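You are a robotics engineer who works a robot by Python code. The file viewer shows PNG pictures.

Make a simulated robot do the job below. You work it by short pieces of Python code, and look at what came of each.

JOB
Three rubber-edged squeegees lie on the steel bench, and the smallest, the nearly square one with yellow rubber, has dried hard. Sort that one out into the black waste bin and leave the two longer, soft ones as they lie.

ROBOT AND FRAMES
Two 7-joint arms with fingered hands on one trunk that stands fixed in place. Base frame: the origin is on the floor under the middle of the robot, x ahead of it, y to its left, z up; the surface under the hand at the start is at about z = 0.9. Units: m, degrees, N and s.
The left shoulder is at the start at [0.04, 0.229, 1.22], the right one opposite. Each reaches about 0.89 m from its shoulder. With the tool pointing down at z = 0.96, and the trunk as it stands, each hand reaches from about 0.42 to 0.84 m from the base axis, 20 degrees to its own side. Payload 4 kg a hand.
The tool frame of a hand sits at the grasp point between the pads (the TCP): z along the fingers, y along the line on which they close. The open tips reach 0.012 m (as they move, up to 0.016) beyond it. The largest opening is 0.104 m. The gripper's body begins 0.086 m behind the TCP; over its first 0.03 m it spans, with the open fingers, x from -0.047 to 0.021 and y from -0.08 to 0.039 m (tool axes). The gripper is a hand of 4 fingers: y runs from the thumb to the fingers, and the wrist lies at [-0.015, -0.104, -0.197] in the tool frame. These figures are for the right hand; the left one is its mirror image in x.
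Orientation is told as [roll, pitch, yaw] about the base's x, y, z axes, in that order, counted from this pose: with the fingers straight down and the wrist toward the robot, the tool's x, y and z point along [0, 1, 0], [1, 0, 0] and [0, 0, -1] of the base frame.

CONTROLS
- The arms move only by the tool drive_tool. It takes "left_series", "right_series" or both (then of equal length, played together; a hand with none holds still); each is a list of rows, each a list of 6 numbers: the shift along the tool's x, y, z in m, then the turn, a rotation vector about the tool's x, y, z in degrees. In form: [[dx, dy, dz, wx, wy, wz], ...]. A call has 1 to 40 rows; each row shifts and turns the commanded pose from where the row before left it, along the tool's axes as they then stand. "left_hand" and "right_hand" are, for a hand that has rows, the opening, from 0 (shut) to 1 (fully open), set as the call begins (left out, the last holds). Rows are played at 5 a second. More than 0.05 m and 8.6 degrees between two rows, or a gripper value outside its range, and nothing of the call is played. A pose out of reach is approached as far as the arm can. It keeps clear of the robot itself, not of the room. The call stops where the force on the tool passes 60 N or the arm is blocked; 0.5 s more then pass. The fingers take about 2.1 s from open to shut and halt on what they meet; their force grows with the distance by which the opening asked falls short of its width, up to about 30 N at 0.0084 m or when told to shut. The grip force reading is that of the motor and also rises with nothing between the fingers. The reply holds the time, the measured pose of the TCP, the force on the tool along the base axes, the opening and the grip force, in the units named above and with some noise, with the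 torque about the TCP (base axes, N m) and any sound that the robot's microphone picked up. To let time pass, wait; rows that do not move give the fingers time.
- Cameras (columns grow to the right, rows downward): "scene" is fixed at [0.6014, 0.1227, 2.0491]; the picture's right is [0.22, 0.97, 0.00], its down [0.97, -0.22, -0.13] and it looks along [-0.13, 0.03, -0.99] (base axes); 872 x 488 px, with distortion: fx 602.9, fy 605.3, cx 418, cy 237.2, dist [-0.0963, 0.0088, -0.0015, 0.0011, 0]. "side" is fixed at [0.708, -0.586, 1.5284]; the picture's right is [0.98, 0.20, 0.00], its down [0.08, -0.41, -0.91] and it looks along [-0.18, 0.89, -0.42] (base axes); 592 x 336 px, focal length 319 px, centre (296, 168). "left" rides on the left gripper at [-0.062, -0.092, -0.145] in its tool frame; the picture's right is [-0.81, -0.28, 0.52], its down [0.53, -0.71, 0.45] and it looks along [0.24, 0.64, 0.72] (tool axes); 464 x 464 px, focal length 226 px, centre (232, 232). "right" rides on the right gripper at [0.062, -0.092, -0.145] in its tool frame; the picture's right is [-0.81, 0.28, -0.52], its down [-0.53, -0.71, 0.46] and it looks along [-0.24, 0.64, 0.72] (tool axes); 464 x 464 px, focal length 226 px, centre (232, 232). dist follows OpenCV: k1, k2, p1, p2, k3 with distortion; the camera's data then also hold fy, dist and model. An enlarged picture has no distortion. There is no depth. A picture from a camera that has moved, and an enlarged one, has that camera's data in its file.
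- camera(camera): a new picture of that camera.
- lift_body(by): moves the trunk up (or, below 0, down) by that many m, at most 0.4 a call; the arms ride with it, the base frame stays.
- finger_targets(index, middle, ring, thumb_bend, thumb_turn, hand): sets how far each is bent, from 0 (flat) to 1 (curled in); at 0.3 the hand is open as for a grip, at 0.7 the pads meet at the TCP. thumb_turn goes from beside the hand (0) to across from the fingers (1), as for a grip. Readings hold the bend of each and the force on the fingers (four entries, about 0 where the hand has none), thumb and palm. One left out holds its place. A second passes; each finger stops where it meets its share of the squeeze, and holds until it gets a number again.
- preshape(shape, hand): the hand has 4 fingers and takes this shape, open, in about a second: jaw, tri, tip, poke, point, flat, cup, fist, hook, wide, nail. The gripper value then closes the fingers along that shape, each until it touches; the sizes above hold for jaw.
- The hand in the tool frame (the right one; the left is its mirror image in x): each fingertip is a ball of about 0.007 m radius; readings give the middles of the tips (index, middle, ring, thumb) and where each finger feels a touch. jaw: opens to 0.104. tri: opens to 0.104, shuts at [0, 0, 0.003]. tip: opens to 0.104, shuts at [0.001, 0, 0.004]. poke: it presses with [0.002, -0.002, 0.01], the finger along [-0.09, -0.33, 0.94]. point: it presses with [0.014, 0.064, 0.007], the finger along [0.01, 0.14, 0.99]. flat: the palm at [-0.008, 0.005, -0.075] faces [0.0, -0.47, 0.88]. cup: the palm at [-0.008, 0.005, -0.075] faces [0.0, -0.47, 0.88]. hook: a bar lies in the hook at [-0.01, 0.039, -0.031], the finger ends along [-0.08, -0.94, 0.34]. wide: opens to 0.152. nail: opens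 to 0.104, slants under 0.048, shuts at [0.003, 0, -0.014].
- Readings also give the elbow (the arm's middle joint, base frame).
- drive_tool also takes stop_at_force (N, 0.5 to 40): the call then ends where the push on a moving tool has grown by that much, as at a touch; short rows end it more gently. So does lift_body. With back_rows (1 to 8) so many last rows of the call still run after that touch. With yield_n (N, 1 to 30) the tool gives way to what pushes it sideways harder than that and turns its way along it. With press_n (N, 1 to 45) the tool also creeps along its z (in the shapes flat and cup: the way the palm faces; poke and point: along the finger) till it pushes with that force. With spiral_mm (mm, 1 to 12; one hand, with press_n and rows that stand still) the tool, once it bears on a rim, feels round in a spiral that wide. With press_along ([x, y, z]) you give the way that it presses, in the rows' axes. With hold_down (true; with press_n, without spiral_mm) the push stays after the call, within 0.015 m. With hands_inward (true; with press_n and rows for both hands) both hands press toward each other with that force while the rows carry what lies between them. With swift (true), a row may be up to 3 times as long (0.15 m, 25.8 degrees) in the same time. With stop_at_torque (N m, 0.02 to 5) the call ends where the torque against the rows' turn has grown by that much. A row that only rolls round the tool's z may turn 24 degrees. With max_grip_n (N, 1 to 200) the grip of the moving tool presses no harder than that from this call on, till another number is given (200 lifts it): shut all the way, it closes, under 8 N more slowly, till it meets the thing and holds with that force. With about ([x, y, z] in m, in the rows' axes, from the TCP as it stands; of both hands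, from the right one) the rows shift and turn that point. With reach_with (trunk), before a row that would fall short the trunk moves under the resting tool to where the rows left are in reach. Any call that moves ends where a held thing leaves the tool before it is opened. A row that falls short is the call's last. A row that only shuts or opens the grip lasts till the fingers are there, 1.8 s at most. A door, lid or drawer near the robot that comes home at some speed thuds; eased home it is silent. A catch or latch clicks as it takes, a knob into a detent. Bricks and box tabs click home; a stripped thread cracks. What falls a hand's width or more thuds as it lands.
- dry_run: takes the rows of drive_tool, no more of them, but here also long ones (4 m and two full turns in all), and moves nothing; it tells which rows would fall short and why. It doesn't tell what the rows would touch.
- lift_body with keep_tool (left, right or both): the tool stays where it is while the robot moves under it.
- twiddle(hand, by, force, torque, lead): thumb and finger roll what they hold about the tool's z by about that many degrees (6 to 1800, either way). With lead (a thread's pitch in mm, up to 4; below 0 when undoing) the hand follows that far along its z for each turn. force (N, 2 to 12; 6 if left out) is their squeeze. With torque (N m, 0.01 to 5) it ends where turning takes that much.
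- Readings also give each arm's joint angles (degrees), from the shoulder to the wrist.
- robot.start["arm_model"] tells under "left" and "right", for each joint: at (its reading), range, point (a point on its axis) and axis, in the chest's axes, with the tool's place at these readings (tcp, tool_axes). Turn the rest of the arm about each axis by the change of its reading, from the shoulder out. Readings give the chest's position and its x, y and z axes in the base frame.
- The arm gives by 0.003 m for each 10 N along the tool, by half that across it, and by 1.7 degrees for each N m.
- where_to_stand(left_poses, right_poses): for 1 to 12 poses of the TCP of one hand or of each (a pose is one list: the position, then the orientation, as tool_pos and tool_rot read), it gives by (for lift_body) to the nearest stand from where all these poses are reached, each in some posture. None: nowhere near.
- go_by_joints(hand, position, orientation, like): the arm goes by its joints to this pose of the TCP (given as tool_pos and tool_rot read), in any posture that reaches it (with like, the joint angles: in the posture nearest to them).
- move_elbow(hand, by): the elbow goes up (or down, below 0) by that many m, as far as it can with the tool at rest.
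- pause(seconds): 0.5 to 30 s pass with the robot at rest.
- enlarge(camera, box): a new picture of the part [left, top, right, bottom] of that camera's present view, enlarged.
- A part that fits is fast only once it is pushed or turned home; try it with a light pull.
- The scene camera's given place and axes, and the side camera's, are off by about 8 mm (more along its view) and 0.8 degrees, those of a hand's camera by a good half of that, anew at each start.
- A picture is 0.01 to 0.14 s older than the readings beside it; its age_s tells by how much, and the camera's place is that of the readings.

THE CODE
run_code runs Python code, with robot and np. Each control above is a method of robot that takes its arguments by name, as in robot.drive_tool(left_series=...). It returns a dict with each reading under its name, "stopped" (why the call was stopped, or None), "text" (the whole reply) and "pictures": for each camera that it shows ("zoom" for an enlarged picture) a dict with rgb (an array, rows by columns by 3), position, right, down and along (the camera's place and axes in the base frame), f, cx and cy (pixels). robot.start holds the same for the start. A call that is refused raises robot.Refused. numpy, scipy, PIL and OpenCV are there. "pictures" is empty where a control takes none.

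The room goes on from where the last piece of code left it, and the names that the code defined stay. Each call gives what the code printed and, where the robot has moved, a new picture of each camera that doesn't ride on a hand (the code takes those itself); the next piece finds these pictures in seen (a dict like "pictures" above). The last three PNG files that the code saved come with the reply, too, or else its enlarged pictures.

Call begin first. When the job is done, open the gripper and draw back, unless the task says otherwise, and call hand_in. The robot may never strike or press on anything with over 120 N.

Request:
begin()

```text
The code runs in /workdir/runs/start0.
t: 0.0
left_tool_pos: [0.3848, 0.3531, 1.4576]
left_tool_rot: [0.0, 0.0, 0.1]
left_wrist_force: [-0.4, 0.2, -0.2]
left_wrist_torque: [-0.01, 0.01, -0.01]
left_width: 0.1036
left_finger_force: 0.1
left_shape: jaw
left_bend: [0.3, 0.3, 0.3, 0.3, 0.97]
left_finger forces: [0.0, 0.0, 0.1, 0.0, 0.1, 0.0]
left_fingertips: [[-0.0062, 0.0576, 0.0033], [0.0109, 0.0597, 0.0038], [0.0275, 0.0602, 0.0006], [-0.0001, -0.0589, 0.0019]]
left_joint angles: [4.9, 129.5, 42.4, 90.3, 122.3, -91.9, 25.7]
left_elbow: [0.0412, 0.4797, 1.4563]
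right_tool_pos: [0.4872, -0.0606, 1.4573]
right_tool_rot: [0.0, -0.2, -0.1]
right_wrist_force: [0.2, -0.6, -0.6]
right_wrist_torque: [-0.04, -0.01, -0.02]
right_width: 0.1037
right_finger_force: 0.1
right_shape: jaw
right_bend: [0.3, 0.3, 0.3, 0.3, 0.97]
right_finger forces: [0.0, 0.0, 0.1, 0.0, 0.0, 0.0]
right_fingertips: [[0.0064, 0.0577, 0.0026], [-0.011, 0.0592, 0.0046], [-0.0288, 0.0592, 0.0], [0.0004, -0.0589, 0.0021]]
right_joint angles: [142.2, 19.1, -86.8, 73.4, -79.2, 101.4, -124.3]
right_elbow: [0.2442, -0.3099, 1.4856]
trunk travel left (down, up): [-0.425, 0.082]
chest position: [0.0162, -0.0002, 1.2191]
chest axes: [[0.9999, 0.0, -0.0134], [0.0, 1.0, 0.0], [0.0134, 0.0, 0.9999]]
at 0 s; pictures: scene, side
```

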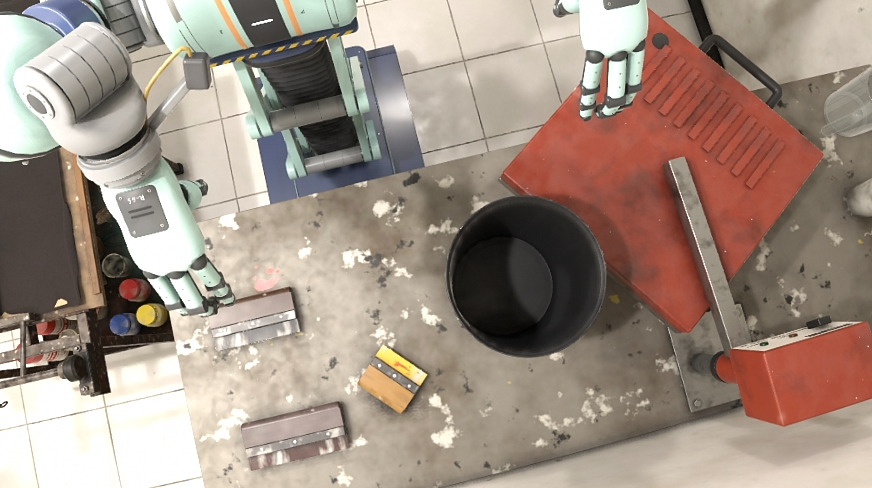

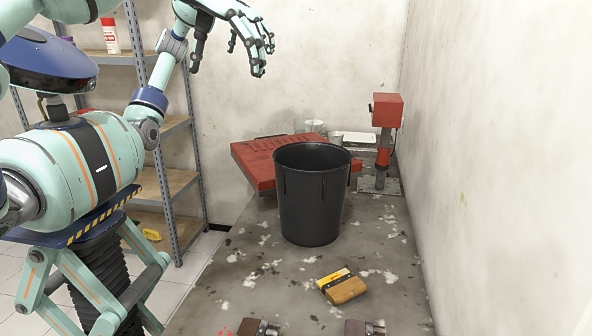

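```python
import numpy as np, cv2
from PIL import Image
print(robot.start.keys())
for k,v in robot.start['pictures'].items():
    print(k,{a:b for a,b in v.items() if a!='rgb'})
z1=robot.enlarge(camera='scene',box=[340,325,450,435])['pictures']['zoom']
z2=robot.enlarge(camera='side',box=[300,250,385,320])['pictures']['zoom']
z3=robot.enlarge(camera='side',box=[240,120,400,260])['pictures']['zoom']
for z in (z1,z2,z3): print(z['rgb'].shape,{a:b for a,b in z.items() if a!='rgb'})
print(robot.start['arm_model'])
```

```text
dict_keys(['stopped', 'text', 't', 'left_tool_pos', 'left_tool_rot', 'left_wrist_force', 'left_wrist_torque', 'left_width', 'left_finger_force', 'left_shape', 'left_bend', 'left_finger forces', 'left_fingertips', 'left_joint angles', 'left_elbow', 'right_tool_pos', 'right_tool_rot', 'right_wrist_force', 'right_wrist_torque', 'right_width', 'right_finger_force', 'right_shape', 'right_bend', 'right_finger forces', 'right_fingertips', 'right_joint angles', 'right_elbow', 'trunk travel left (down, up)', 'chest position', 'chest axes', 'pictures', 'arm_model'])
scene {'position': array([0.6014, 0.1227, 2.0491]), 'right': array([0.2247, 0.9744, 0.    ]), 'down': array([ 0.9661, -0.2228, -0.1302]), 'along': array([-0.1269,  0.0293, -0.9915]), 'f': 602.9, 'cx': 418.0, 'cy': 237.2, 'fy': 605.3, 'dist': array([-0.0963,  0.0088, -0.0015,  0.0011,  0.    ]), 'model': 'radial', 'age_s': 0.101}
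right {'position': array([0.3938, 0.0028, 1.6032]), 'right': array([ 0.2735, -0.8101,  0.5187]), 'down': array([-0.7124, -0.5328, -0.4567]), 'along': array([ 0.6464, -0.2446, -0.7228]), 'f': 226.0, 'cx': 232.0, 'cy': 232.0, 'age_s': 0.09}
left {'position': array([0.2942, 0.2906, 1.6027]), 'right': array([-0.276 , -0.8097, -0.518 ]), 'down': array([-0.7131,  0.5338, -0.4544]), 'along': array([ 0.6444,  0.244 , -0.7247]), 'f': 226.0, 'cx': 232.0, 'cy': 232.0, 'age_s': 0.094}
side {'position': array([ 0.708 , -0.586 ,  1.5284]), 'right': array([0.9796, 0.2008, 0.    ]), 'down': array([ 0.0845, -0.4122, -0.9072]), 'along': array([-0.1822,  0.8887, -0.4208]), 'f': 318.8, 'cx': 296.0, 'cy': 168.0, 'age_s': 0.098}
(487, 872, 3) {'position': array([0.6014, 0.1227, 2.0491]), 'right': array([0.2247, 0.9744, 0.    ]), 'down': array([ 0.9661, -0.2228, -0.1302]), 'along': array([-0.1269,  0.0293, -0.9915]), 'f': 2621.2, 'cx': 537.6, 'cy': -381.4, 'age_s': 0.101}
(336, 592, 3) {'position': array([ 0.708 , -0.586 ,  1.5284]), 'right': array([0.9796, 0.2008, 0.    ]), 'down': array([ 0.0845, -0.4122, -0.9072]), 'along': array([-0.1822,  0.8887, -0.4208]), 'f': 1530.3, 'cx': 72.8, 'cy': -393.6, 'age_s': 0.098}
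(336, 592, 3) {'position': array([ 0.708 , -0.586 ,  1.5284]), 'right': array([0.9796, 0.2008, 0.    ]), 'down': array([ 0.0845, -0.4122, -0.9072]), 'along': array([-0.1822,  0.8887, -0.4208]), 'f': 765.1, 'cx': 238.4, 'cy': 115.2, 'age_s': 0.098}
{'left': {'at': [4.9, 129.54, 42.4, 90.32, 122.29, -91.93, 25.73], 'range': [[-66.0, 170.0], [-23.0, 147.0], [-147.0, 147.0], [2.0, 144.0], [-164.0, 164.0], [-115.0, 115.0], [-172.0, 172.0]], 'point': [[0.0237, 0.1579, 0.0007], [0.0237, 0.2289, 0.0007], [0.0172, 0.3086, 0.0662], [0.0229, 0.4815, 0.2369], [0.0901, 0.4611, 0.3156], [0.2368, 0.3681, 0.4414], [0.2711, 0.3682, 0.3984]], 'axis': [[0.0, -1.0, 0.0], [0.9951, 0.0, 0.0987], [0.0628, -0.7711, -0.6336], [0.7272, 0.4702, -0.5001], [-0.6839, 0.4336, -0.5868], [-0.3385, -0.901, -0.2712], [-0.6229, -0.0014, 0.7823]], 'slides': [False, False, False, False, False, False, False], 'tcp': [0.3465, 0.3534, 0.247], 'tool_axes': [[-0.0012, 1.0, 0.0009], [0.9996, 0.0012, 0.0267], [0.0267, 0.0009, -0.9996]]}, 'right': {'at': [142.16, 19.15, -86.77, 73.42, -79.18, 101.37, -124.26], 'range': [[-66.0, 170.0], [-23.0, 147.0], [-147.0, 147.0], [2.0, 144.0], [-164.0, 164.0], [-115.0, 115.0], [-172.0, 172.0]], 'point': [[0.0237, -0.158, 0.0007], [0.0237, -0.2289, 0.0007], [0.0826, -0.2628, 0.0786], [0.2246, -0.3133, 0.2693], [0.271, -0.2492, 0.339], [0.3372, -0.0753, 0.4458], [0.3716, -0.0754, 0.4029]], 'axis': [[0.0, -1.0, 0.0], [0.7978, 0.0, -0.6029], [0.5696, -0.328, 0.7537], [-0.8077, -0.0532, 0.5872], [0.3087, 0.8104, 0.498], [-0.6451, 0.5631, -0.5165], [0.6244, -0.0011, -0.7811]], 'slides': [False, False, False, False, False, False, False], 'tcp': [0.4473, -0.0606, 0.2516], 'tool_axes': [[0.0009, 1.0, -0.0007], [0.9996, -0.0009, 0.0286], [0.0286, -0.0007, -0.9996]]}}
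at 0 s; pictures: 002_zoom.png, 003_zoom.png, 004_zoom.png
```

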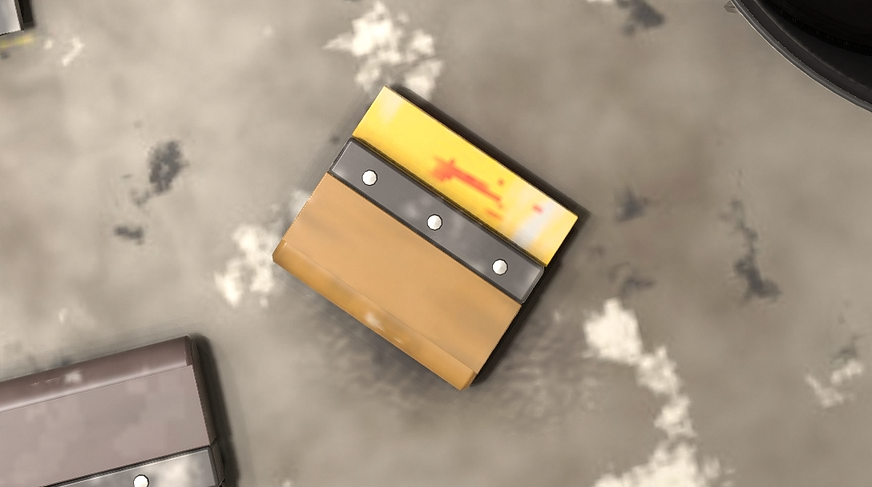

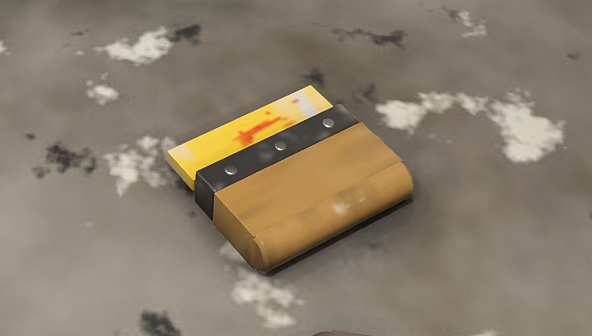

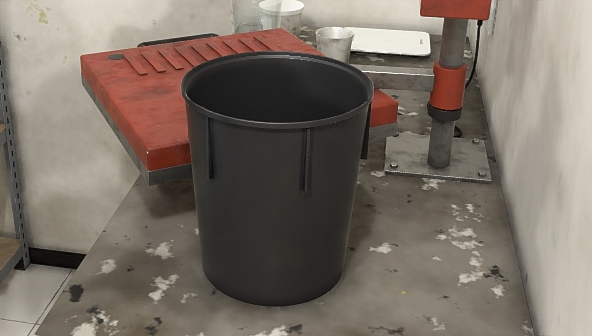

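```python
def ray(c,u,v):
    if 'dist' in c and c.get('dist') is not None:
        K=np.array([[c['f'],0,c['cx']],[0,c.get('fy',c['f']),c['cy']],[0,0,1]])
        x,y=cv2.undistortPoints(np.array([[[u,v]]],float),K,np.array(c['dist']))[0,0]
    else:
        x=(u-c['cx'])/c['f']; y=(v-c['cy'])/c.get('fy',c['f'])
    d=np.array(c['along'])+x*np.array(c['right'])+y*np.array(c['down'])
    return np.array(c['position']),d/np.linalg.norm(d)
def tri(*rs):
    A=np.zeros((3,3));b=np.zeros(3)
    for o,d in rs:
        M=np.eye(3)-np.outer(d,d);A+=M;b+=M@o
    p=np.linalg.solve(A,b)
    return p,[np.linalg.norm(np.cross(p-o,d)) for o,d in rs]
def onz(c,u,v,z):
    o,d=ray(c,u,v);return o+d*(z-o[2])/d[2]
def proj(c,p):
    q=np.array(p)-c['position'];x=q@c['right']/(q@c['along']);y=q@c['down']/(q@c['along'])
    return c['cx']+c['f']*x,c['cy']+c.get('fy',c['f'])*y
np.set_printoptions(precision=4,suppress=True)
for n,a,b in [('A',(386,86),(167,151)),('B',(578,215),(310,85)),('r1',(370,177),(231,170)),('r2',(434,222),(280,146)),('r3',(500,267),(328,123)),('bandA',(352,138),(197,171))]:
    print(n,tri(ray(z1,*a),ray(z2,*b)))
for a in [(386,86),(578,215),(467,390),(273,256)]: print(onz(z1,*a,0.92))
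S=robot.start['pictures']['scene'];D=robot.start['pictures']['side']
for z in (1.1,1.13,1.16,1.19,1.22):
    P=np.array([onz(S,u,v,z) for u,v in [(446,277),(527,196),(606,276),(527,357)]])
    Q=np.array([onz(z3,u,v,z) for u,v in [(181,88),(277,53),(374,88),(277,127)]])
    print(z,P.mean(0),np.linalg.norm(P[0]-P[2]),np.linalg.norm(P[1]-P[3]),Q.mean(0),np.linalg.norm(Q[0]-Q[2]),np.linalg.norm(Q[1]-Q[3]))
for u,v in [(170,325),(200,485),(500,150),(440,487),(680,410)]: print(onz(S,u,v,0.9))
r=robot.camera(camera='right')['pictures']['right']
Image.fromarray(r['rgb']).resize((928,928)).save('r.png')
```

```text
A (array([0.6345, 0.0469, 0.905 ]), [np.float64(0.0034771188094885196), np.float64(0.003477118809488539)])
B (array([0.707 , 0.1153, 0.9041]), [np.float64(0.0024886319387305692), np.float64(0.00248863193873057)])
r1 (array([0.6704, 0.0326, 0.9125]), [np.float64(0.003030392402326435), np.float64(0.00303039240232629)])
r2 (array([0.6947, 0.0551, 0.9127]), [np.float64(0.00311525099088295), np.float64(0.0031152509908832413)])
r3 (array([0.7192, 0.0783, 0.9122]), [np.float64(0.003051346697935044), np.float64(0.0030513466979352048)])
bandA (array([0.6527, 0.0286, 0.9122]), [np.float64(0.003068658799410608), np.float64(0.003068658799410553)])
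[0.6374 0.0484 0.92  ]
[0.708  0.1157 0.92  ]
[0.7674 0.0542 0.92  ]
[ 0.6956 -0.0133  0.92  ]
1.1 [0.5786 0.3044 1.1   ] 0.25454902462761325 0.2541550350321854 [0.558  0.4252 1.1   ] 0.2781185304137889 0.27489823015835824
1.13 [0.5793 0.2987 1.13  ] 0.24650301183778253 0.24612147581717578 [0.5685 0.3544 1.13  ] 0.25864244284979826 0.25564765381673665
1.16 [0.58   0.2929 1.16  ] 0.2384569990479517 0.23808791660216624 [0.579  0.2836 1.16  ] 0.23916635528580735 0.23639707747511476
1.19 [0.5807 0.2872 1.19  ] 0.2304109862581209 0.23005435738715668 [0.5895 0.2128 1.19  ] 0.21969026772181646 0.21714650113349296
1.22 [0.5814 0.2814 1.22  ] 0.2223649734682901 0.22202079817214723 [0.6   0.142 1.22 ] 0.20021418015782563 0.19789592479187124
[ 0.5128 -0.3468  0.9   ]
[ 0.8189 -0.3487  0.9   ]
[0.3228 0.3523 0.9   ]
[0.9174 0.0915 0.9   ]
[0.8883 0.5675 0.9   ]
at 0 s; pictures: r.png
```

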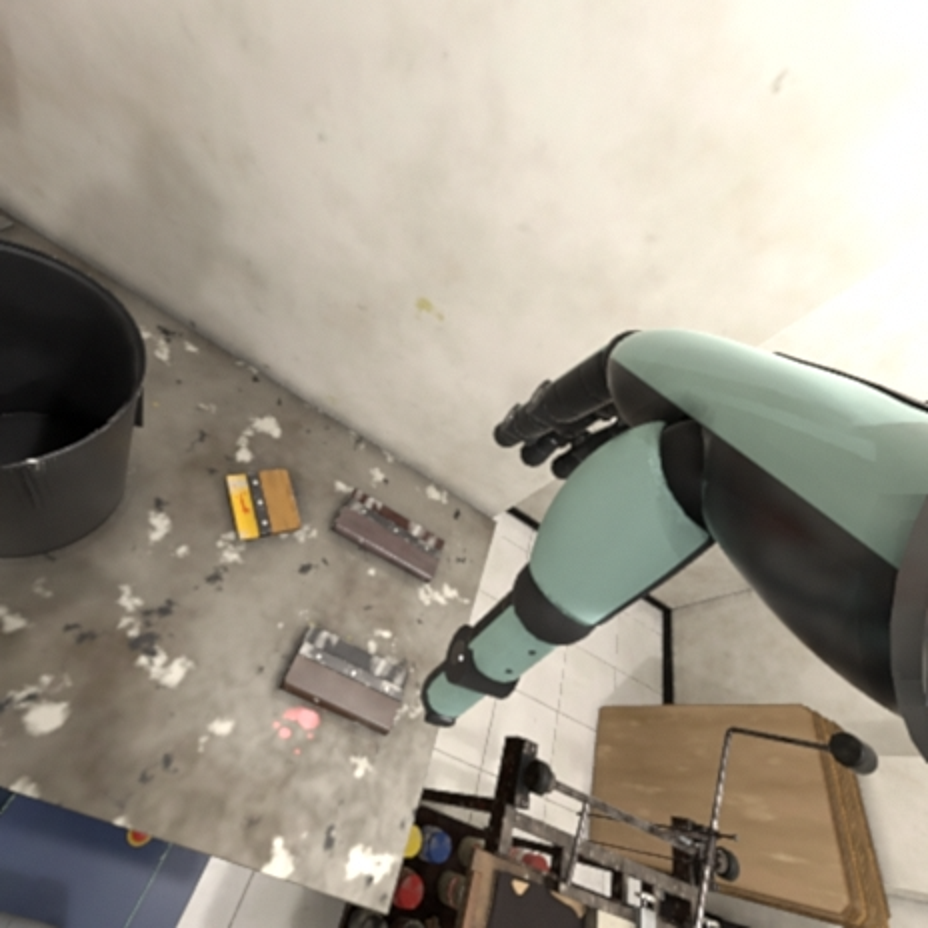

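```python
from scipy.spatial.transform import Rotation as Ro, Slerp
from scipy.optimize import least_squares
R0=np.array([[0,1,0],[1,0,0],[0,0,-1.]]).T
def Rof(rpy): return Ro.from_euler('xyz',rpy,degrees=True).as_matrix()@R0
def rpyof(R): return Ro.from_matrix(R@R0.T).as_euler('xyz',degrees=True)
st=dict(robot.start)
def upd(r):
    global st
    st.update({k:v for k,v in r.items() if k!='pictures'}); return r
def pose(h): return np.array(st[h+'_tool_pos']),Rof(st[h+'_tool_rot'])
def rows_between(p0,Ra,p1,Rb,step=0.03,ang=6,n=None):
    rv=Ro.from_matrix(Ra.T@Rb).as_rotvec()
    if n is None: n=max(1,int(np.ceil(max(np.linalg.norm(p1-p0)/step,np.degrees(np.linalg.norm(rv))/ang))))
    rows=[];R=Ra.copy();d=(np.array(p1)-p0)/n;dR=Ro.from_rotvec(rv/n).as_matrix()
    for i in range(n):
        rows.append([float(x) for x in list(R.T@d)+list(np.degrees(rv/n))]);R=R@dR
    return rows
def show(h):
    for k in ('tool_pos','tool_rot','wrist_force','wrist_torque','width','finger_force','finger forces','joint angles','elbow'): print(' ',k,st[h+'_'+k])
    print('  chest',st['chest position'],'stopped',st['stopped'],'t',st['t'])
def move(h,p,rpy=None,step=0.03,ang=6,**kw):
    p0,Ra=pose(h);Rb=Ra if rpy is None else Rof(rpy)
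    r=upd(robot.drive_tool(**{h+'_series':rows_between(p0,Ra,np.array(p,float),Rb,step,ang)},**kw));return r
AM=robot.start['arm_model']
def fk(h,q,chest=None,cax=None):
    m=AM[h];R=np.eye(3);t=np.zeros(3);pts=[]
    for i in range(7):
        p=np.array(m['point'][i]);a=np.array(m['axis'][i]);a=a/np.linalg.norm(a)
        pts.append(R@p+t)
        Ri=Ro.from_rotvec(a*np.radians(q[i]-m['at'][i])).as_matrix()
        t=R@(p-Ri@p)+t;R=R@Ri
    pts.append(R@np.array(m['tcp'])+t);Rt=R@np.array(m['tool_axes']).T
    C=np.array(st['chest axes'] if cax is None else cax).T;c=np.array(st['chest position'] if chest is None else chest)
    return np.array(pts)@C.T+c,C@Rt
P,R=fk('left',st['left_joint angles']);print(P,R)
P,R=fk('right',st['right_joint angles']);print(P,R)
g=[0.713,0.039,0.913,0,0,43.6]
print(robot.where_to_stand(left_poses=[g])['text'])
print(robot.where_to_stand(left_poses=[g,[0.713,0.039,1.0,0,0,43.6]])['text'])
print(robot.where_to_stand(right_poses=[g])['text'])
for yaw in (0,20,45,-30):
  for pit in (15,28):
    print(yaw,pit,robot.where_to_stand(left_poses=[[0.58,0.29,0.97,0,pit,yaw],[0.58,0.29,1.25,0,pit,yaw]])['text'])
print(Rof([0,28,0]))
p0,Ra=pose('left')
rows=rows_between(p0,Ra,np.array([0.6,0.05,1.3]),Rof([0,0,43.6]),n=4)+rows_between(np.array([0.6,0.05,1.3]),Rof([0,0,43.6]),np.array([0.713,0.039,1.05]),Rof([0,0,43.6]),n=4)+rows_between(np.array([0.713,0.039,1.05]),Rof([0,0,43.6]),np.array(g[:3]),Rof([0,0,43.6]),n=4)
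print(robot.dry_run(left_series=rows)['text'])
```

```text
[[0.0399 0.1577 1.2195]
 [0.0399 0.2287 1.2195]
 [0.0343 0.3084 1.285 ]
 [0.0423 0.4815 1.4555]
 [0.1105 0.4611 1.5333]
 [0.2589 0.3683 1.6572]
 [0.2926 0.3683 1.6138]
 [0.3661 0.3533 1.4615]] [[-0.0007  0.9999  0.0139]
 [ 1.      0.0007 -0.    ]
 [-0.      0.0139 -0.9999]]
[[ 0.0399 -0.1582  1.2195]
 [ 0.0399 -0.2291  1.2195]
 [ 0.0998 -0.2629  1.2967]
 [ 0.2443 -0.3132  1.4856]
 [ 0.2916 -0.2491  1.5546]
 [ 0.3591 -0.0751  1.6604]
 [ 0.393  -0.0753  1.6171]
 [ 0.4667 -0.0607  1.4648]] [[ 0.0008  0.9999  0.0157]
 [ 1.     -0.0008 -0.0023]
 [-0.0023  0.0157 -0.9999]]
by: None
by: None
by: None
0 15 by: 0.0
0 28 by: 0.0
20 15 by: 0.0
20 28 by: 0.0
45 15 by: 0.0
45 28 by: 0.0
-30 15 by: 0.0
-30 28 by: 0.0
[[ 0.      0.8829 -0.4695]
 [ 1.      0.      0.    ]
 [ 0.     -0.4695 -0.8829]]
left hand would fall short: row 3, 4, 5, 6, 7, 8, 9, 10, 11, 12 (row 3: joint 2 at its end (1 is at the shoulder); short by 0.067 m and 7.0 degrees; another posture of the arm reaches the last pose; with reach_with the robot looks for a place from which the rows are in reach)
left fingertips at the last pose, as now bent (base frame): [[0.759, 0.076, 0.909], [0.748, 0.089, 0.908], [0.737, 0.102, 0.912], [0.67, -0.001, 0.91]]
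at 0 s; pictures: scene, side
```

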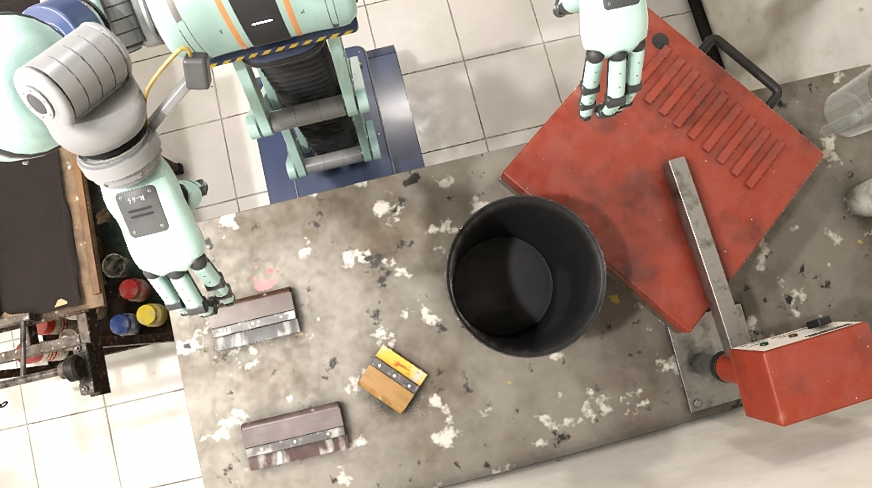

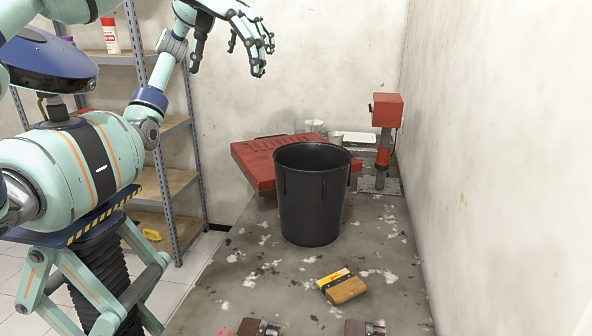

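```python
def chest_eff(dz=0):
    c=np.array(st['chest position']);ax=np.array(st['chest axes'])
    return c+np.array([0.0155,0,dz]),(Ro.from_rotvec([0,0.0133,0]).as_matrix()@ax.T).T
def FK(h,q,dz=0):
    c,a=chest_eff(dz);return fk(h,q,c,a)
print(FK('left',st['left_joint angles'])[0][-1],FK('right',st['right_joint angles'])[0][-1])
BIN=np.array([0.58,0.29])
ang=np.linspace(0,2*np.pi,72,endpoint=False)
binpts=np.concatenate([np.c_[BIN[0]+r*np.cos(ang),BIN[1]+r*np.sin(ang),np.full(72,z)] for r,z in zip(np.linspace(0.09,0.12,10),np.linspace(0.9,1.158,10))])
def segd(a,b,X):
    t=np.clip((X-a)@(b-a)/((b-a)@(b-a)),0,1);return np.linalg.norm(X-a-t[:,None]*(b-a),axis=1).min()
def clear(P): return segd(P[1],P[3],binpts),segd(P[3],P[5],binpts),segd(P[5],P[7],binpts)
def ik(h,p,R,q0,dz=0,w=1e-5):
    rg=np.array(AM[h]['range'])
    def f(q):
        P,Rt=FK(h,q,dz);return np.r_[P[-1]-p,0.2*Ro.from_matrix(Rt@R.T).as_rotvec(),w*(q-q0)]
    s=least_squares(f,np.clip(q0,rg[:,0]+3.1,rg[:,1]-3.1),bounds=(rg[:,0]+3,rg[:,1]-3))
    return s.x,np.linalg.norm(s.fun[:6])
rng=np.random.default_rng(0)
def survey(h,p,R,dz=0,n=25):
    rg=np.array(AM[h]['range']);out=[]
    for i in range(n):
        q,e=ik(h,np.array(p),R,rng.uniform(rg[:,0],rg[:,1]),dz,1e-6)
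        if e<1e-3:
            P,_=FK(h,q,dz);out.append((q,P))
    out.sort(key=lambda o:-o[1][3][2])
    for q,P in out: print(np.round(q),'elb',P[3].round(3),'wr',P[5].round(3),np.round(clear(P),3))
for roll in (0,-8,-12,-15):
    print(roll,robot.where_to_stand(left_poses=[[0.713,0.039,0.913,roll,0,43.6]])['text'],Rof([roll,0,43.6])[:,2])
survey('left',[0.713,0.039,0.913],Rof([-12,0,43.6]))
print('bin');survey('left',[0.58,0.29,0.97],Rof([0,25,0]),dz=0.08)
```

```text
[0.3848 0.3533 1.4568] [ 0.4854 -0.0607  1.4588]
0 by: None [ 0.  0. -1.]
-8 by: -0.1 [ 0.096  -0.1008 -0.9903]
-12 by: -0.1 [ 0.1434 -0.1506 -0.9781]
-15 by: -0.1 [ 0.1785 -0.1874 -0.9659]
[ 104.   -5. -144.   62.   87.  -52.  123.] elb [0.393 0.178 1.273] wr [0.599 0.007 1.103] [0.151 0.099 0.169]
[ 104.   -5. -144.   62.  -93.   52.  -57.] elb [0.393 0.178 1.273] wr [0.599 0.007 1.103] [0.151 0.099 0.169]
[  98.    1. -128.   62.   72.  -62.  121.] elb [0.4   0.212 1.241] wr [0.599 0.007 1.103] [0.113 0.074 0.169]
[  94.    4. -120.   62. -114.   66.  -61.] elb [0.401 0.224 1.222] wr [0.599 0.007 1.103] [0.096 0.063 0.169]
[  86.    7. -104.   62. -128.   74.  -66.] elb [0.399 0.24  1.183] wr [0.599 0.007 1.103] [0.072 0.05  0.169]
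[  71.    7.  -75.   62. -151.   85.  -79.] elb [0.383 0.239 1.109] wr [0.599 0.007 1.103] [0.089 0.066 0.169]
[ 58.  -0. -49.  62.   5. -89.  86.] elb [0.357 0.206 1.052] wr [0.599 0.007 1.103] [0.13  0.097 0.169]
[  47.  -19.  -10.   62.  146.   83. -117.] elb [0.311 0.109 1.019] wr [0.599 0.007 1.103] [0.219 0.149 0.169]
[ 47. -20. -10.  62. -34. -83.  63.] elb [0.31  0.108 1.019] wr [0.599 0.007 1.103] [0.22  0.15  0.169]
[ 49. -14. -19.  62. -24. -86.  68.] elb [0.321 0.135 1.019] wr [0.599 0.007 1.103] [0.196 0.139 0.169]
[ 48. -18. -13.  62. -30. -84.  65.] elb [0.314 0.118 1.018] wr [0.599 0.007 1.103] [0.211 0.146 0.169]
[ 48. -16. -15.  62. -28. -85.  66.] elb [0.317 0.124 1.018] wr [0.599 0.007 1.103] [0.206 0.144 0.169]
bin
[111. -17. 144.  85.  71.  40. 125.] elb [0.379 0.147 1.391] wr [0.569 0.305 1.193] [0.266 0.101 0.097]
[111. -17. 144.  85.  72.  41. 125.] elb [0.379 0.146 1.391] wr [0.569 0.305 1.193] [0.265 0.101 0.097]
[108. -20. 139.  85.  77.  44. 123.] elb [0.378 0.132 1.378] wr [0.569 0.305 1.193] [0.259 0.098 0.097]
[ 108.  -20.  138.   85. -103.  -45.  -57.] elb [0.378 0.13  1.376] wr [0.569 0.305 1.193] [0.258 0.097 0.097]
[108. -20. 138.  85.  77.  45. 123.] elb [0.378 0.13  1.376] wr [0.569 0.305 1.193] [0.258 0.097 0.097]
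[ 108.   39. -137.   85.  100.  -47.   40.] elb [0.33  0.43  1.359] wr [0.569 0.305 1.193] [0.261 0.084 0.097]
[ 100.   44. -123.   85.  -89.   55. -139.] elb [0.32  0.45  1.324] wr [0.569 0.305 1.193] [0.249 0.074 0.097]
[  98.   45. -119.   85.   89.  -57.   41.] elb [0.317 0.454 1.316] wr [0.569 0.305 1.193] [0.247 0.072 0.097]
[  93.   47. -112.   85.  -95.   61. -140.] elb [0.313 0.46  1.298] wr [0.569 0.305 1.193] [0.241 0.067 0.097]
[  87.   48. -102.   85.   81.  -65.   40.] elb [0.308 0.464 1.276] wr [0.569 0.305 1.193] [0.235 0.061 0.097]
[ 76.  48. -85.  85.  73. -73.  38.] elb [0.299 0.466 1.236] wr [0.569 0.305 1.193] [0.226 0.049 0.097]
[ 50. -20.  42.  85. 142. 101. 143.] elb [0.321 0.13  1.101] wr [0.569 0.305 1.193] [0.19  0.003 0.097]
[ 50. -20.  42.  85. 142. 101. 143.] elb [0.321 0.13  1.101] wr [0.569 0.305 1.193] [0.19  0.003 0.097]
at 0 s; pictures: scene, side
```

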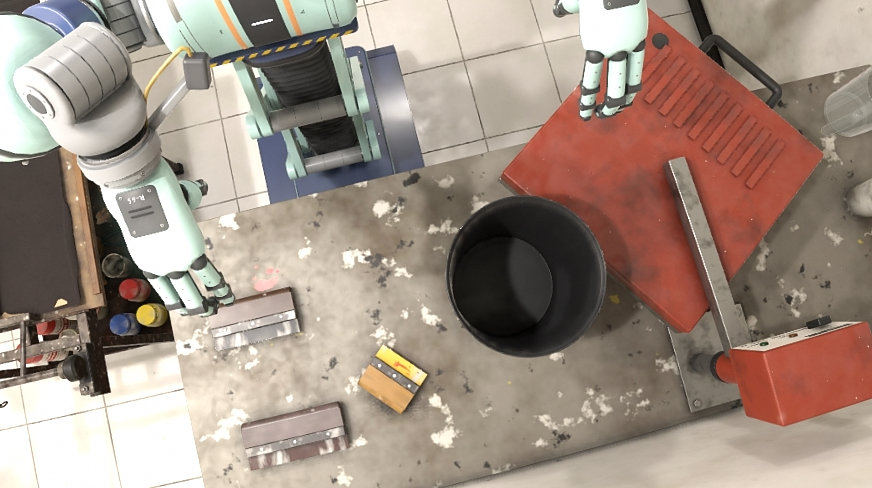

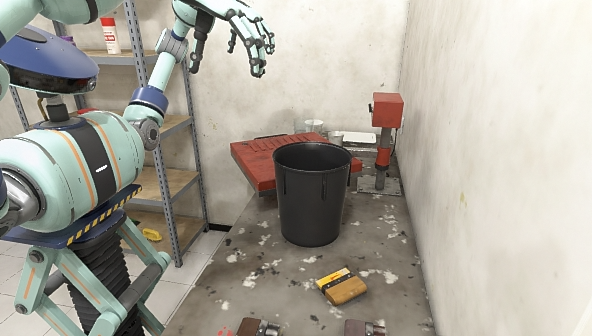

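```python
p0,Ra=pose('right')
rows=rows_between(p0,Ra,np.array([0.45,-0.33,1.44]),Rof([0,0,10]))
d=robot.dry_run(right_series=rows);print(d['text'])
if 'fall short' not in d['text'] or 'no row' in d['text'].lower():
    upd(robot.drive_tool(right_series=rows));show('right')
qg=np.array([104,-5,-140,62,87,-52,123.])
for dz in (-0.05,0,0.04,0.08):
    for roll in (-6,-9,-12,-15):
        q,e=ik('left',np.array([0.713,0.039,0.913]),Rof([roll,0,43.6]),qg,dz)
        P,_=FK('left',q,dz);print(dz,roll,q.round(),round(e,4),P[3].round(3),np.round(clear(P),3))
for p in ([0.58,0.15,1.38],[0.62,0.08,1.3],[0.66,0.04,1.2],[0.7,0.04,1.1],[0.713,0.039,1.0]):
    q,e=ik('left',np.array(p),Rof([-12,0,43.6]),qg)
    P,_=FK('left',q);print(p,q.round(),round(e,4),P[3].round(3),np.round(clear(P),3))
```

```text
every row is in reach
right fingertips at the last pose, as now bent (base frame): [[0.503, -0.314, 1.439], [0.507, -0.331, 1.438], [0.51, -0.348, 1.442], [0.389, -0.341, 1.44]]
  tool_pos [0.4459, -0.3299, 1.4405]
  tool_rot [-0.3, 0.0, 10.0]
  wrist_force [0.5, 0.6, 0.2]
  wrist_torque [-0.02, -0.01, 0.01]
  width 0.1037
  finger_force 0.0
  finger forces [0.0, 0.1, 0.1, 0.0, 0.0, 0.1]
  joint angles [140.9, 55.1, -82.3, 85.4, -78.3, 106.2, -154.6]
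  elbow [0.1777, -0.4917, 1.3953]
  chest [0.016, 0.0001, 1.219] stopped None t 3.3
-0.05 -6 [ 106.   -6. -139.   57.   92.  -62.  110.] 0.0 [0.39  0.176 1.239] [0.13  0.097 0.182]
-0.05 -9 [ 108.   -4. -139.   61.   91.  -58.  115.] 0.0 [0.389 0.184 1.246] [0.132 0.093 0.176]
-0.05 -12 [ 109.   -3. -140.   64.   88.  -56.  120.] 0.0 [0.388 0.191 1.253] [0.135 0.09  0.169]
-0.05 -15 [ 110.   -2. -141.   68.   86.  -53.  125.] 0.0 [0.388 0.197 1.259] [0.137 0.087 0.162]
0 -6 [ 101.   -7. -141.   54.   90.  -59.  113.] 0.0 [0.394 0.168 1.255] [0.141 0.103 0.182]
0 -9 [ 102.   -6. -141.   58.   88.  -56.  118.] 0.0 [0.394 0.175 1.263] [0.144 0.1   0.176]
0 -12 [ 103.   -5. -142.   61.   86.  -53.  123.] 0.0 [0.394 0.182 1.27 ] [0.147 0.096 0.169]
0 -15 [ 103.   -2. -140.   65.   80.  -52.  128.] 0.0 [0.396 0.196 1.27 ] [0.142 0.088 0.162]
0.04 -6 [  96.   -8. -142.   50.   89.  -57.  113.] 0.0 [0.394 0.16  1.264] [0.15  0.109 0.182]
0.04 -9 [  97.   -7. -143.   54.   86.  -54.  119.] 0.0 [0.395 0.168 1.273] [0.153 0.105 0.176]
0.04 -12 [  98.   -6. -144.   58.   84.  -51.  124.] 0.0 [0.396 0.175 1.28 ] [0.156 0.101 0.169]
0.04 -15 [  99.   -5. -144.   61.   80.  -49.  130.] 0.0 [0.397 0.183 1.284] [0.156 0.096 0.162]
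0.08 -6 [  90.  -10. -143.   44.   87.  -55.  113.] 0.0 [0.391 0.152 1.269] [0.159 0.115 0.182]
0.08 -9 [  91.   -9. -144.   48.   85.  -52.  119.] 0.0 [0.393 0.16  1.278] [0.161 0.11  0.176]
0.08 -12 [  92.   -7. -144.   52.   81.  -50.  124.] 0.0 [0.395 0.169 1.284] [0.161 0.104 0.169]
0.08 -15 [  93.   -6. -144.   56.   77.  -48.  130.] 0.0 [0.397 0.177 1.289] [0.162 0.099 0.162]
[0.58, 0.15, 1.38] [ 151.   20. -123.   78.  107.  -87.   91.] 0.0 [0.236 0.324 1.498] [0.373 0.393 0.223]
[0.62, 0.08, 1.3] [ 142.   11. -124.   77.  105.  -80.  100.] 0.0 [0.282 0.272 1.477] [0.345 0.342 0.17 ]
[0.66, 0.04, 1.2] [ 132.    4. -128.   74.  101.  -72.  107.] 0.0 [0.325 0.232 1.435] [0.304 0.272 0.149]
[0.7, 0.04, 1.1] [ 122.    1. -133.   69.   96.  -64.  111.] 0.0 [0.361 0.213 1.38 ] [0.248 0.192 0.153]
[0.713, 0.039, 1.0] [ 112.   -2. -138.   66.   91.  -58.  117.] 0.0 [0.383 0.196 1.324] [0.193 0.13  0.159]
at 3 s; pictures: scene, side
```

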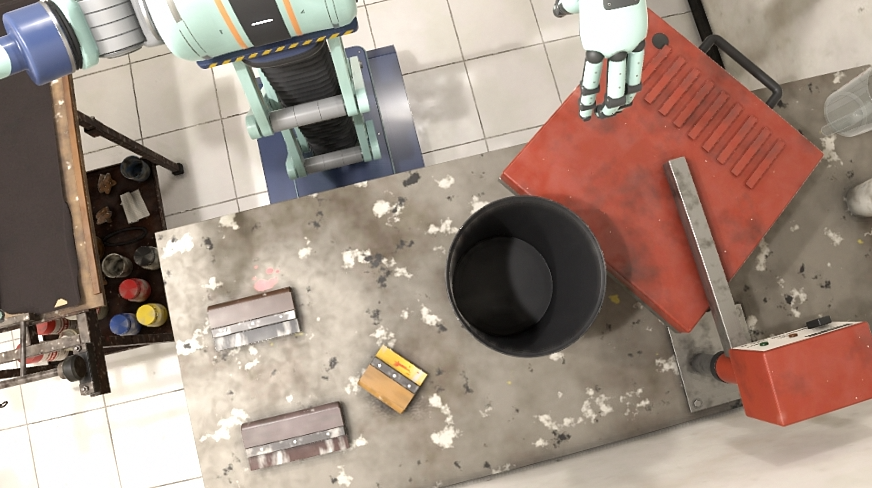

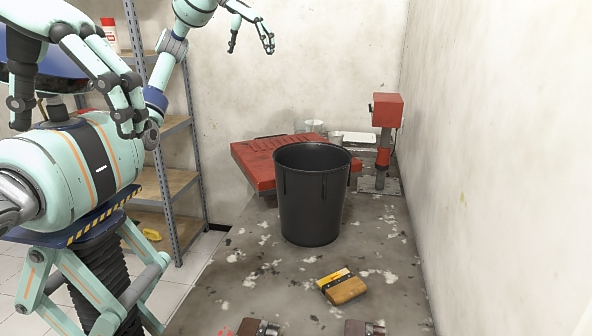

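```python
ref_scene=seen['scene'];ref_side=seen['side']
q0=np.array(st['left_joint angles'])
for p,rpy in (([0.55,0.25,1.42],[-5,0,20]),):
    q1,e=ik('left',np.array(p),Rof(rpy),np.array([151,30,-123,78,107,-87,91.]));print(q1.round(),e)
    for t in np.linspace(0,1,11):
        P,R=FK('left',q0+(q1-q0)*t);print(round(t,1),'elb',P[3].round(2),'wr',P[5].round(2),'tcp',P[7].round(2))
```

```text
[ 153.   35. -118.   77.  107.  -88.   55.] 1.4318843731454558e-06
0.0 elb [0.06 0.48 1.45] wr [0.28 0.37 1.65] tcp [0.38 0.35 1.46]
0.1 elb [0.02 0.52 1.4 ] wr [0.24 0.48 1.62] tcp [0.36 0.45 1.44]
0.2 elb [0.01 0.55 1.34] wr [0.23 0.57 1.57] tcp [0.36 0.51 1.4 ]
0.3 elb [0.03 0.57 1.28] wr [0.25 0.62 1.5 ] tcp [0.38 0.53 1.35]
0.4 elb [0.07 0.57 1.24] wr [0.3  0.63 1.45] tcp [0.42 0.51 1.31]
0.5 elb [0.12 0.57 1.23] wr [0.37 0.61 1.43] tcp [0.47 0.46 1.29]
0.6 elb [0.18 0.55 1.24] wr [0.43 0.54 1.44] tcp [0.51 0.4  1.29]
0.7 elb [0.22 0.52 1.28] wr [0.47 0.46 1.47] tcp [0.54 0.33 1.31]
0.8 elb [0.25 0.49 1.34] wr [0.48 0.38 1.52] tcp [0.55 0.28 1.33]
0.9 elb [0.24 0.45 1.41] wr [0.47 0.3  1.57] tcp [0.56 0.25 1.37]
1.0 elb [0.21 0.41 1.48] wr [0.44 0.24 1.62] tcp [0.55 0.25 1.42]
at 3 s; pictures: none, as the robot has not moved
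```

```python
try:
    r=upd(robot.go_by_joints(hand='left',position=[0.55,0.25,1.42],orientation=[-5,0,20],like=[float(x) for x in q1]));print(r['text'])
    print(FK('left',st['left_joint angles'])[0])
except robot.Refused as e: print('refused',e)
```

```text
refused it found no way there; nothing moved
at 3 s; pictures: scene, side
```

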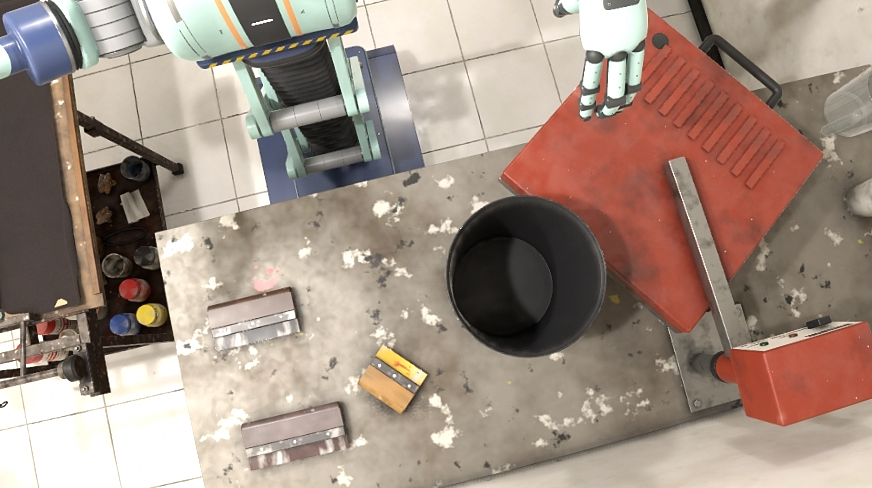

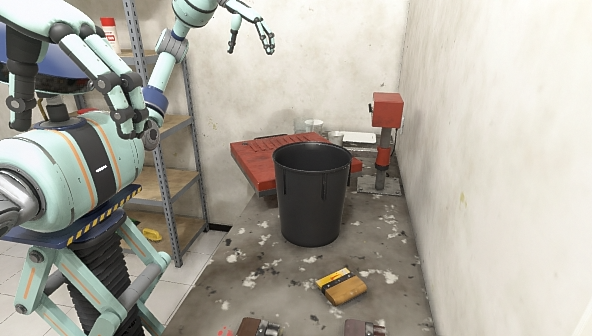

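```python
print('platen corner',tri(ray(S,503,176),ray(z3,147,152)))
print('head corner',tri(ray(S,757,419),ray(D,374,101)))
r=upd(robot.lift_body(by=0.07));show('left')
q0=np.array(st['left_joint angles'])
qm=q0+(q1-q0)*0.55
P,R=FK('left',qm);print(qm,P[7],rpyof(R))
try:
    r=upd(robot.go_by_joints(hand='left',position=[float(x) for x in P[7]],orientation=[float(x) for x in rpyof(R)],like=[float(x) for x in qm]));show('left')
    print(FK('left',st['left_joint angles'])[0])
except robot.Refused as e: print('refused',e)
```

```text
platen corner (array([0.3963, 0.319 , 1.031 ]), [np.float64(0.004272526006312381), np.float64(0.004272526006312286)])
head corner (array([0.7864, 0.5025, 1.2955]), [np.float64(0.037999309582412176), np.float64(0.03799930958241245)])
  tool_pos [0.3856, 0.3532, 1.5255]
  tool_rot [0.0, 0.0, 0.1]
  wrist_force [-0.7, -0.8, 0.5]
  wrist_torque [0.03, 0.02, -0.03]
  width 0.1036
  finger_force 0.0
  finger forces [0.1, 0.0, 0.1, 0.0, 0.0, 0.0]
  joint angles [5.0, 129.3, 42.5, 90.7, 122.1, -92.0, 25.9]
  elbow [0.0407, 0.483, 1.528]
  chest [0.0161, -0.0002, 1.2901] stopped None t 4.7
[ 86.3745  77.5053 -45.8359  83.4374 113.5735 -89.6251  42.0506] [0.4902 0.4307 1.3587] [-47.4388  13.1715   6.3682]
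  tool_pos [0.4902, 0.432, 1.3586]
  tool_rot [-47.5, 13.2, 6.6]
  wrist_force [-0.1, -0.9, 0.1]
  wrist_torque [0.0, 0.01, 0.01]
  width 0.1036
  finger_force 0.0
  finger forces [0.1, 0.1, 0.1, 0.0, 0.0, 0.0]
  joint angles [118.7, 80.9, -85.7, 84.0, 121.4, -82.9, 39.0]
  elbow [0.1149, 0.5653, 1.3353]
  chest [0.0179, 0.0002, 1.2923] stopped None t 10.8
[[0.0571 0.1581 1.2924]
 [0.0571 0.2291 1.2923]
 [0.0715 0.3312 1.3   ]
 [0.1306 0.5645 1.3338]
 [0.2175 0.5895 1.3882]
 [0.3986 0.578  1.5024]
 [0.4278 0.5487 1.466 ]
 [0.4902 0.4317 1.3601]]
at 11 s; pictures: scene, side
```

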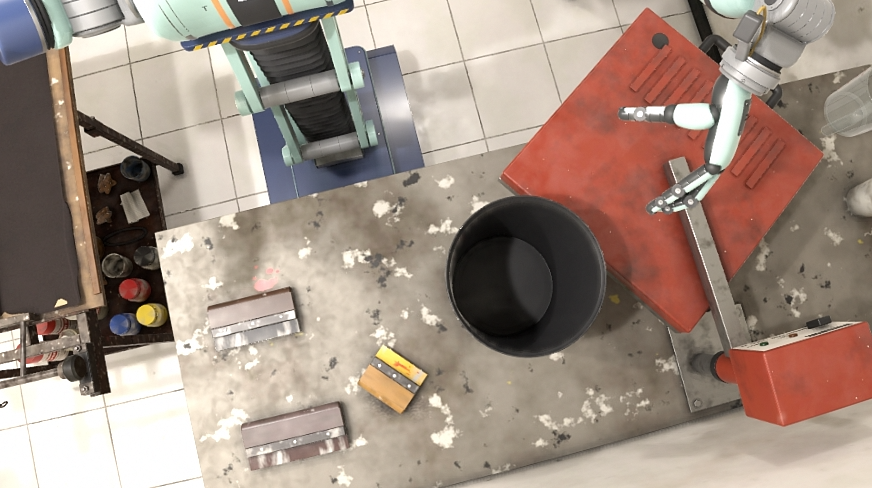

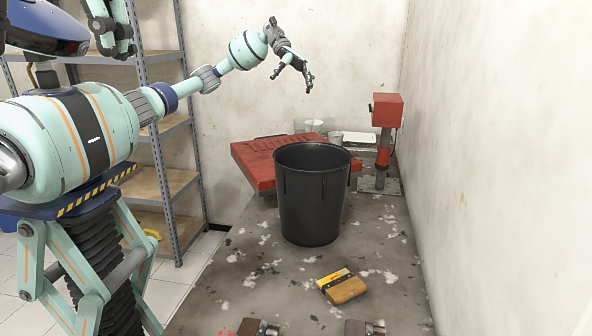

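```python
q0=np.array(st['left_joint angles'])
pt=np.array([0.64,0.06,1.33]);rp=[-10,0,43.6]
q2,e=ik('left',pt,Rof(rp),np.array([135,5,-135,70,100,-75,105.]));print(q2.round(),e)
for t in np.linspace(0,1,6):
    P,R=FK('left',q0+(q2-q0)*t);print(round(t,1),'elb',P[3].round(2),'wr',P[5].round(2),'tcp',P[7].round(2))
try:
    r=upd(robot.go_by_joints(hand='left',position=[float(x) for x in pt],orientation=rp,like=[float(x) for x in q2]));show('left')
    print(FK('left',st['left_joint angles'])[0])
except robot.Refused as e: print('refused',e)
r=upd(robot.preshape(shape='wide',hand='left'));print(r['left_fingertips'],r['left_width'])
c1=robot.camera(camera='left')['pictures']['left']
Image.fromarray(c1['rgb']).resize((928,928),Image.LANCZOS).save('l.png')
```

```text
[ 139.    6. -128.   74.  106.  -77.  101.] 2.633732585090111e-07
0.0 elb [0.13 0.56 1.33] wr [0.4  0.58 1.5 ] tcp [0.49 0.43 1.36]
0.2 elb [0.2  0.53 1.38] wr [0.48 0.47 1.53] tcp [0.55 0.34 1.36]
0.4 elb [0.26 0.48 1.43] wr [0.52 0.36 1.54] tcp [0.58 0.25 1.35]
0.6 elb [0.29 0.41 1.47] wr [0.55 0.24 1.55] tcp [0.61 0.18 1.34]
0.8 elb [0.31 0.33 1.51] wr [0.55 0.12 1.54] tcp [0.63 0.11 1.33]
1.0 elb [0.3  0.24 1.54] wr [0.53 0.02 1.52] tcp [0.64 0.06 1.33]
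  tool_pos [0.6411, 0.0601, 1.3307]
  tool_rot [-9.8, 0.0, 43.6]
  wrist_force [1.1, 0.2, 0.4]
  wrist_torque [0.02, 0.01, -0.01]
  width 0.1038
  finger_force 0.1
  finger forces [0.0, 0.0, 0.1, 0.1, 0.0, 0.0]
  joint angles [136.3, 7.8, -122.6, 73.0, 101.9, -80.7, 101.1]
  elbow [0.2919, 0.2509, 1.5279]
  chest [0.0176, -0.0005, 1.2897] stopped None t 14.2
[[0.0568 0.1574 1.2898]
 [0.0568 0.2284 1.2898]
 [0.1286 0.2424 1.3629]
 [0.3101 0.2498 1.5243]
 [0.3915 0.1846 1.5399]
 [0.5303 0.022  1.5235]
 [0.5594 0.0394 1.4802]
 [0.639  0.059  1.3315]]
[[-0.0061, 0.0814, -0.0129], [0.0108, 0.0818, -0.0129], [0.0272, 0.0819, -0.0148], [-0.0002, -0.0831, -0.0136]] 0.1505
at 15 s; pictures: scene, side, l.png
```

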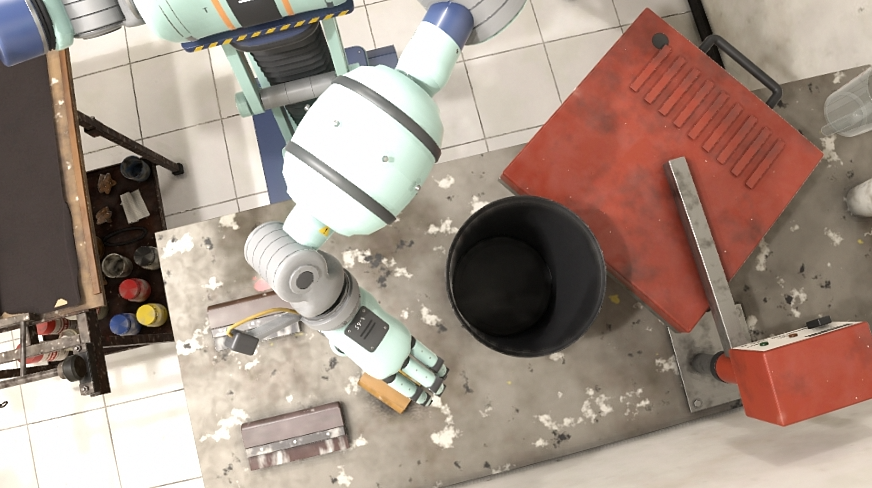

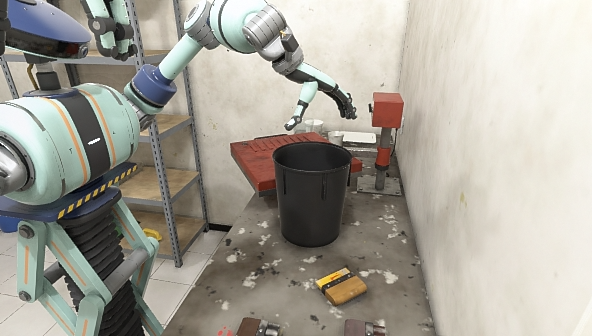

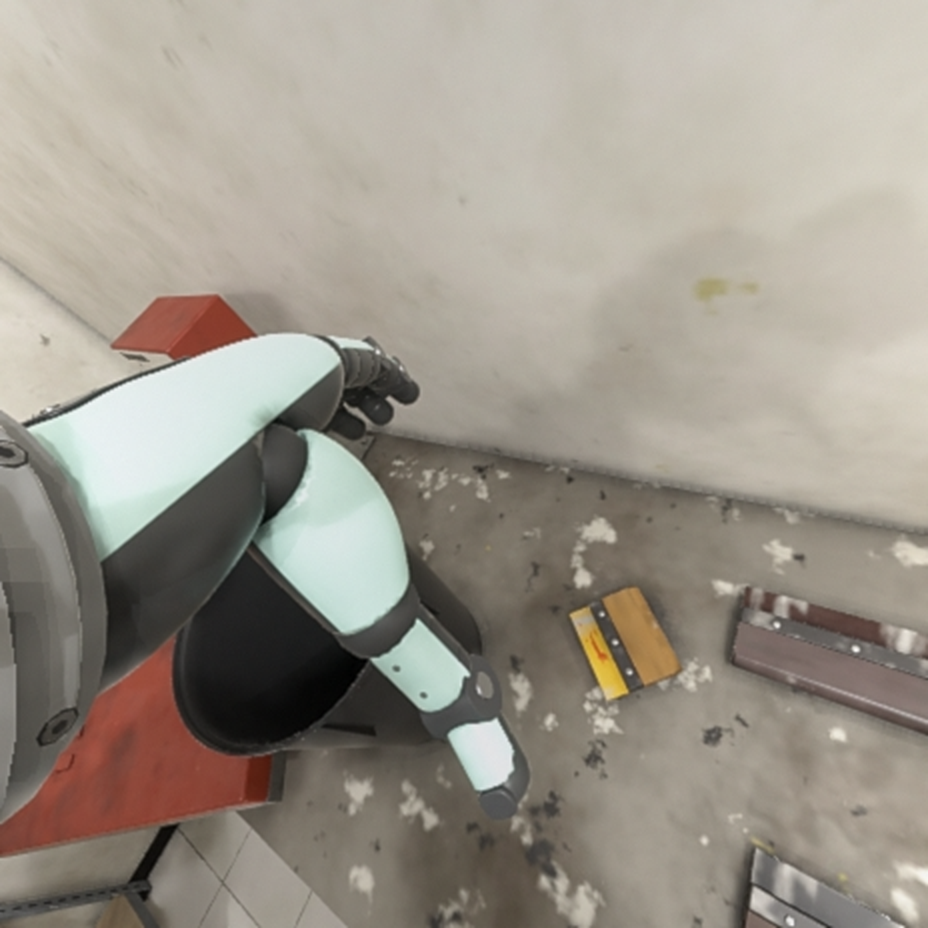

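```python
Sn=seen['scene']
bc=onz(Sn,362,150,1.535);print('bulge',bc,np.linalg.norm(onz(Sn,300,195,1.535)-onz(Sn,428,100,1.535))/2)
P,R=FK('left',st['left_joint angles'])
tb=(bc-P[3])@(P[5]-P[3])/np.sum((P[5]-P[3])**2);print(tb,bc-(P[3]+tb*(P[5]-P[3])))
def clr(q=None,dz=0):
    P,R=FK('left',st['left_joint angles'] if q is None else q,dz)
    b=P[4]+0.27*(P[5]-P[4])
    cam=P[7]+R@np.array([-0.062,-0.092,-0.145])
    return dict(upper=round(segd(P[1],P[3],binpts),3),fore=round(segd(P[3],P[5],binpts),3),bulge=round(segd(P[4],P[4]+0.5*(P[5]-P[4]),binpts),3),hand=round(segd(P[5],P[7],binpts),3),cam=round(np.linalg.norm(binpts-cam,axis=1).min(),3))
print(P[4]+0.27*(P[5]-P[4]),clr())
p0,Ra=pose('left')
rows=rows_between(p0,Ra,np.array([0.70,0.04,1.15]),Rof([-9,0,43.6]))
d=robot.dry_run(left_series=rows);print(d['text'])
if 'every row' in d['text']:
    upd(robot.drive_tool(left_series=rows,left_hand=0.85));show('left');print(clr(),st['left_fingertips'])
c2=robot.camera(camera='left')['pictures']['left']
Image.fromarray(c2['rgb']).resize((928,928),Image.LANCZOS).save('l.png')
```

```text
bulge [0.4495 0.1072 1.535 ] 0.07043558143247287
0.6311877091704428 [0.0005 0.0005 0.0114]
[0.4289 0.1414 1.5353] {'upper': np.float64(0.373), 'fore': np.float64(0.38), 'bulge': np.float64(0.387), 'hand': np.float64(0.21), 'cam': np.float64(0.384)}
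every row is in reach
left fingertips at the last pose, as now bent (base frame): [[0.762, 0.093, 1.163], [0.75, 0.105, 1.161], [0.738, 0.117, 1.16], [0.638, -0.017, 1.163]]
  tool_pos [0.6991, 0.0383, 1.1484]
  tool_rot [-9.1, -0.2, 43.5]
  wrist_force [0.2, -0.1, 1.1]
  wrist_torque [0.0, 0.03, 0.0]
  width 0.1295
  finger_force 0.1
  finger forces [0.0, 0.1, 0.1, 0.0, 0.1, 0.0]
  joint angles [112.1, 5.0, -117.7, 67.0, 81.1, -76.3, 109.1]
  elbow [0.3636, 0.2328, 1.4032]
  chest [0.0158, 0.0, 1.2882] stopped None t 17.1
{'upper': np.float64(0.258), 'fore': np.float64(0.227), 'bulge': np.float64(0.229), 'hand': np.float64(0.157), 'cam': np.float64(0.273)} [[-0.0055, 0.071, -0.0047], [0.0114, 0.0721, -0.004], [0.028, 0.0723, -0.0079], [-0.0001, -0.0727, -0.0059]]
at 17 s; pictures: scene, side, l.png
```

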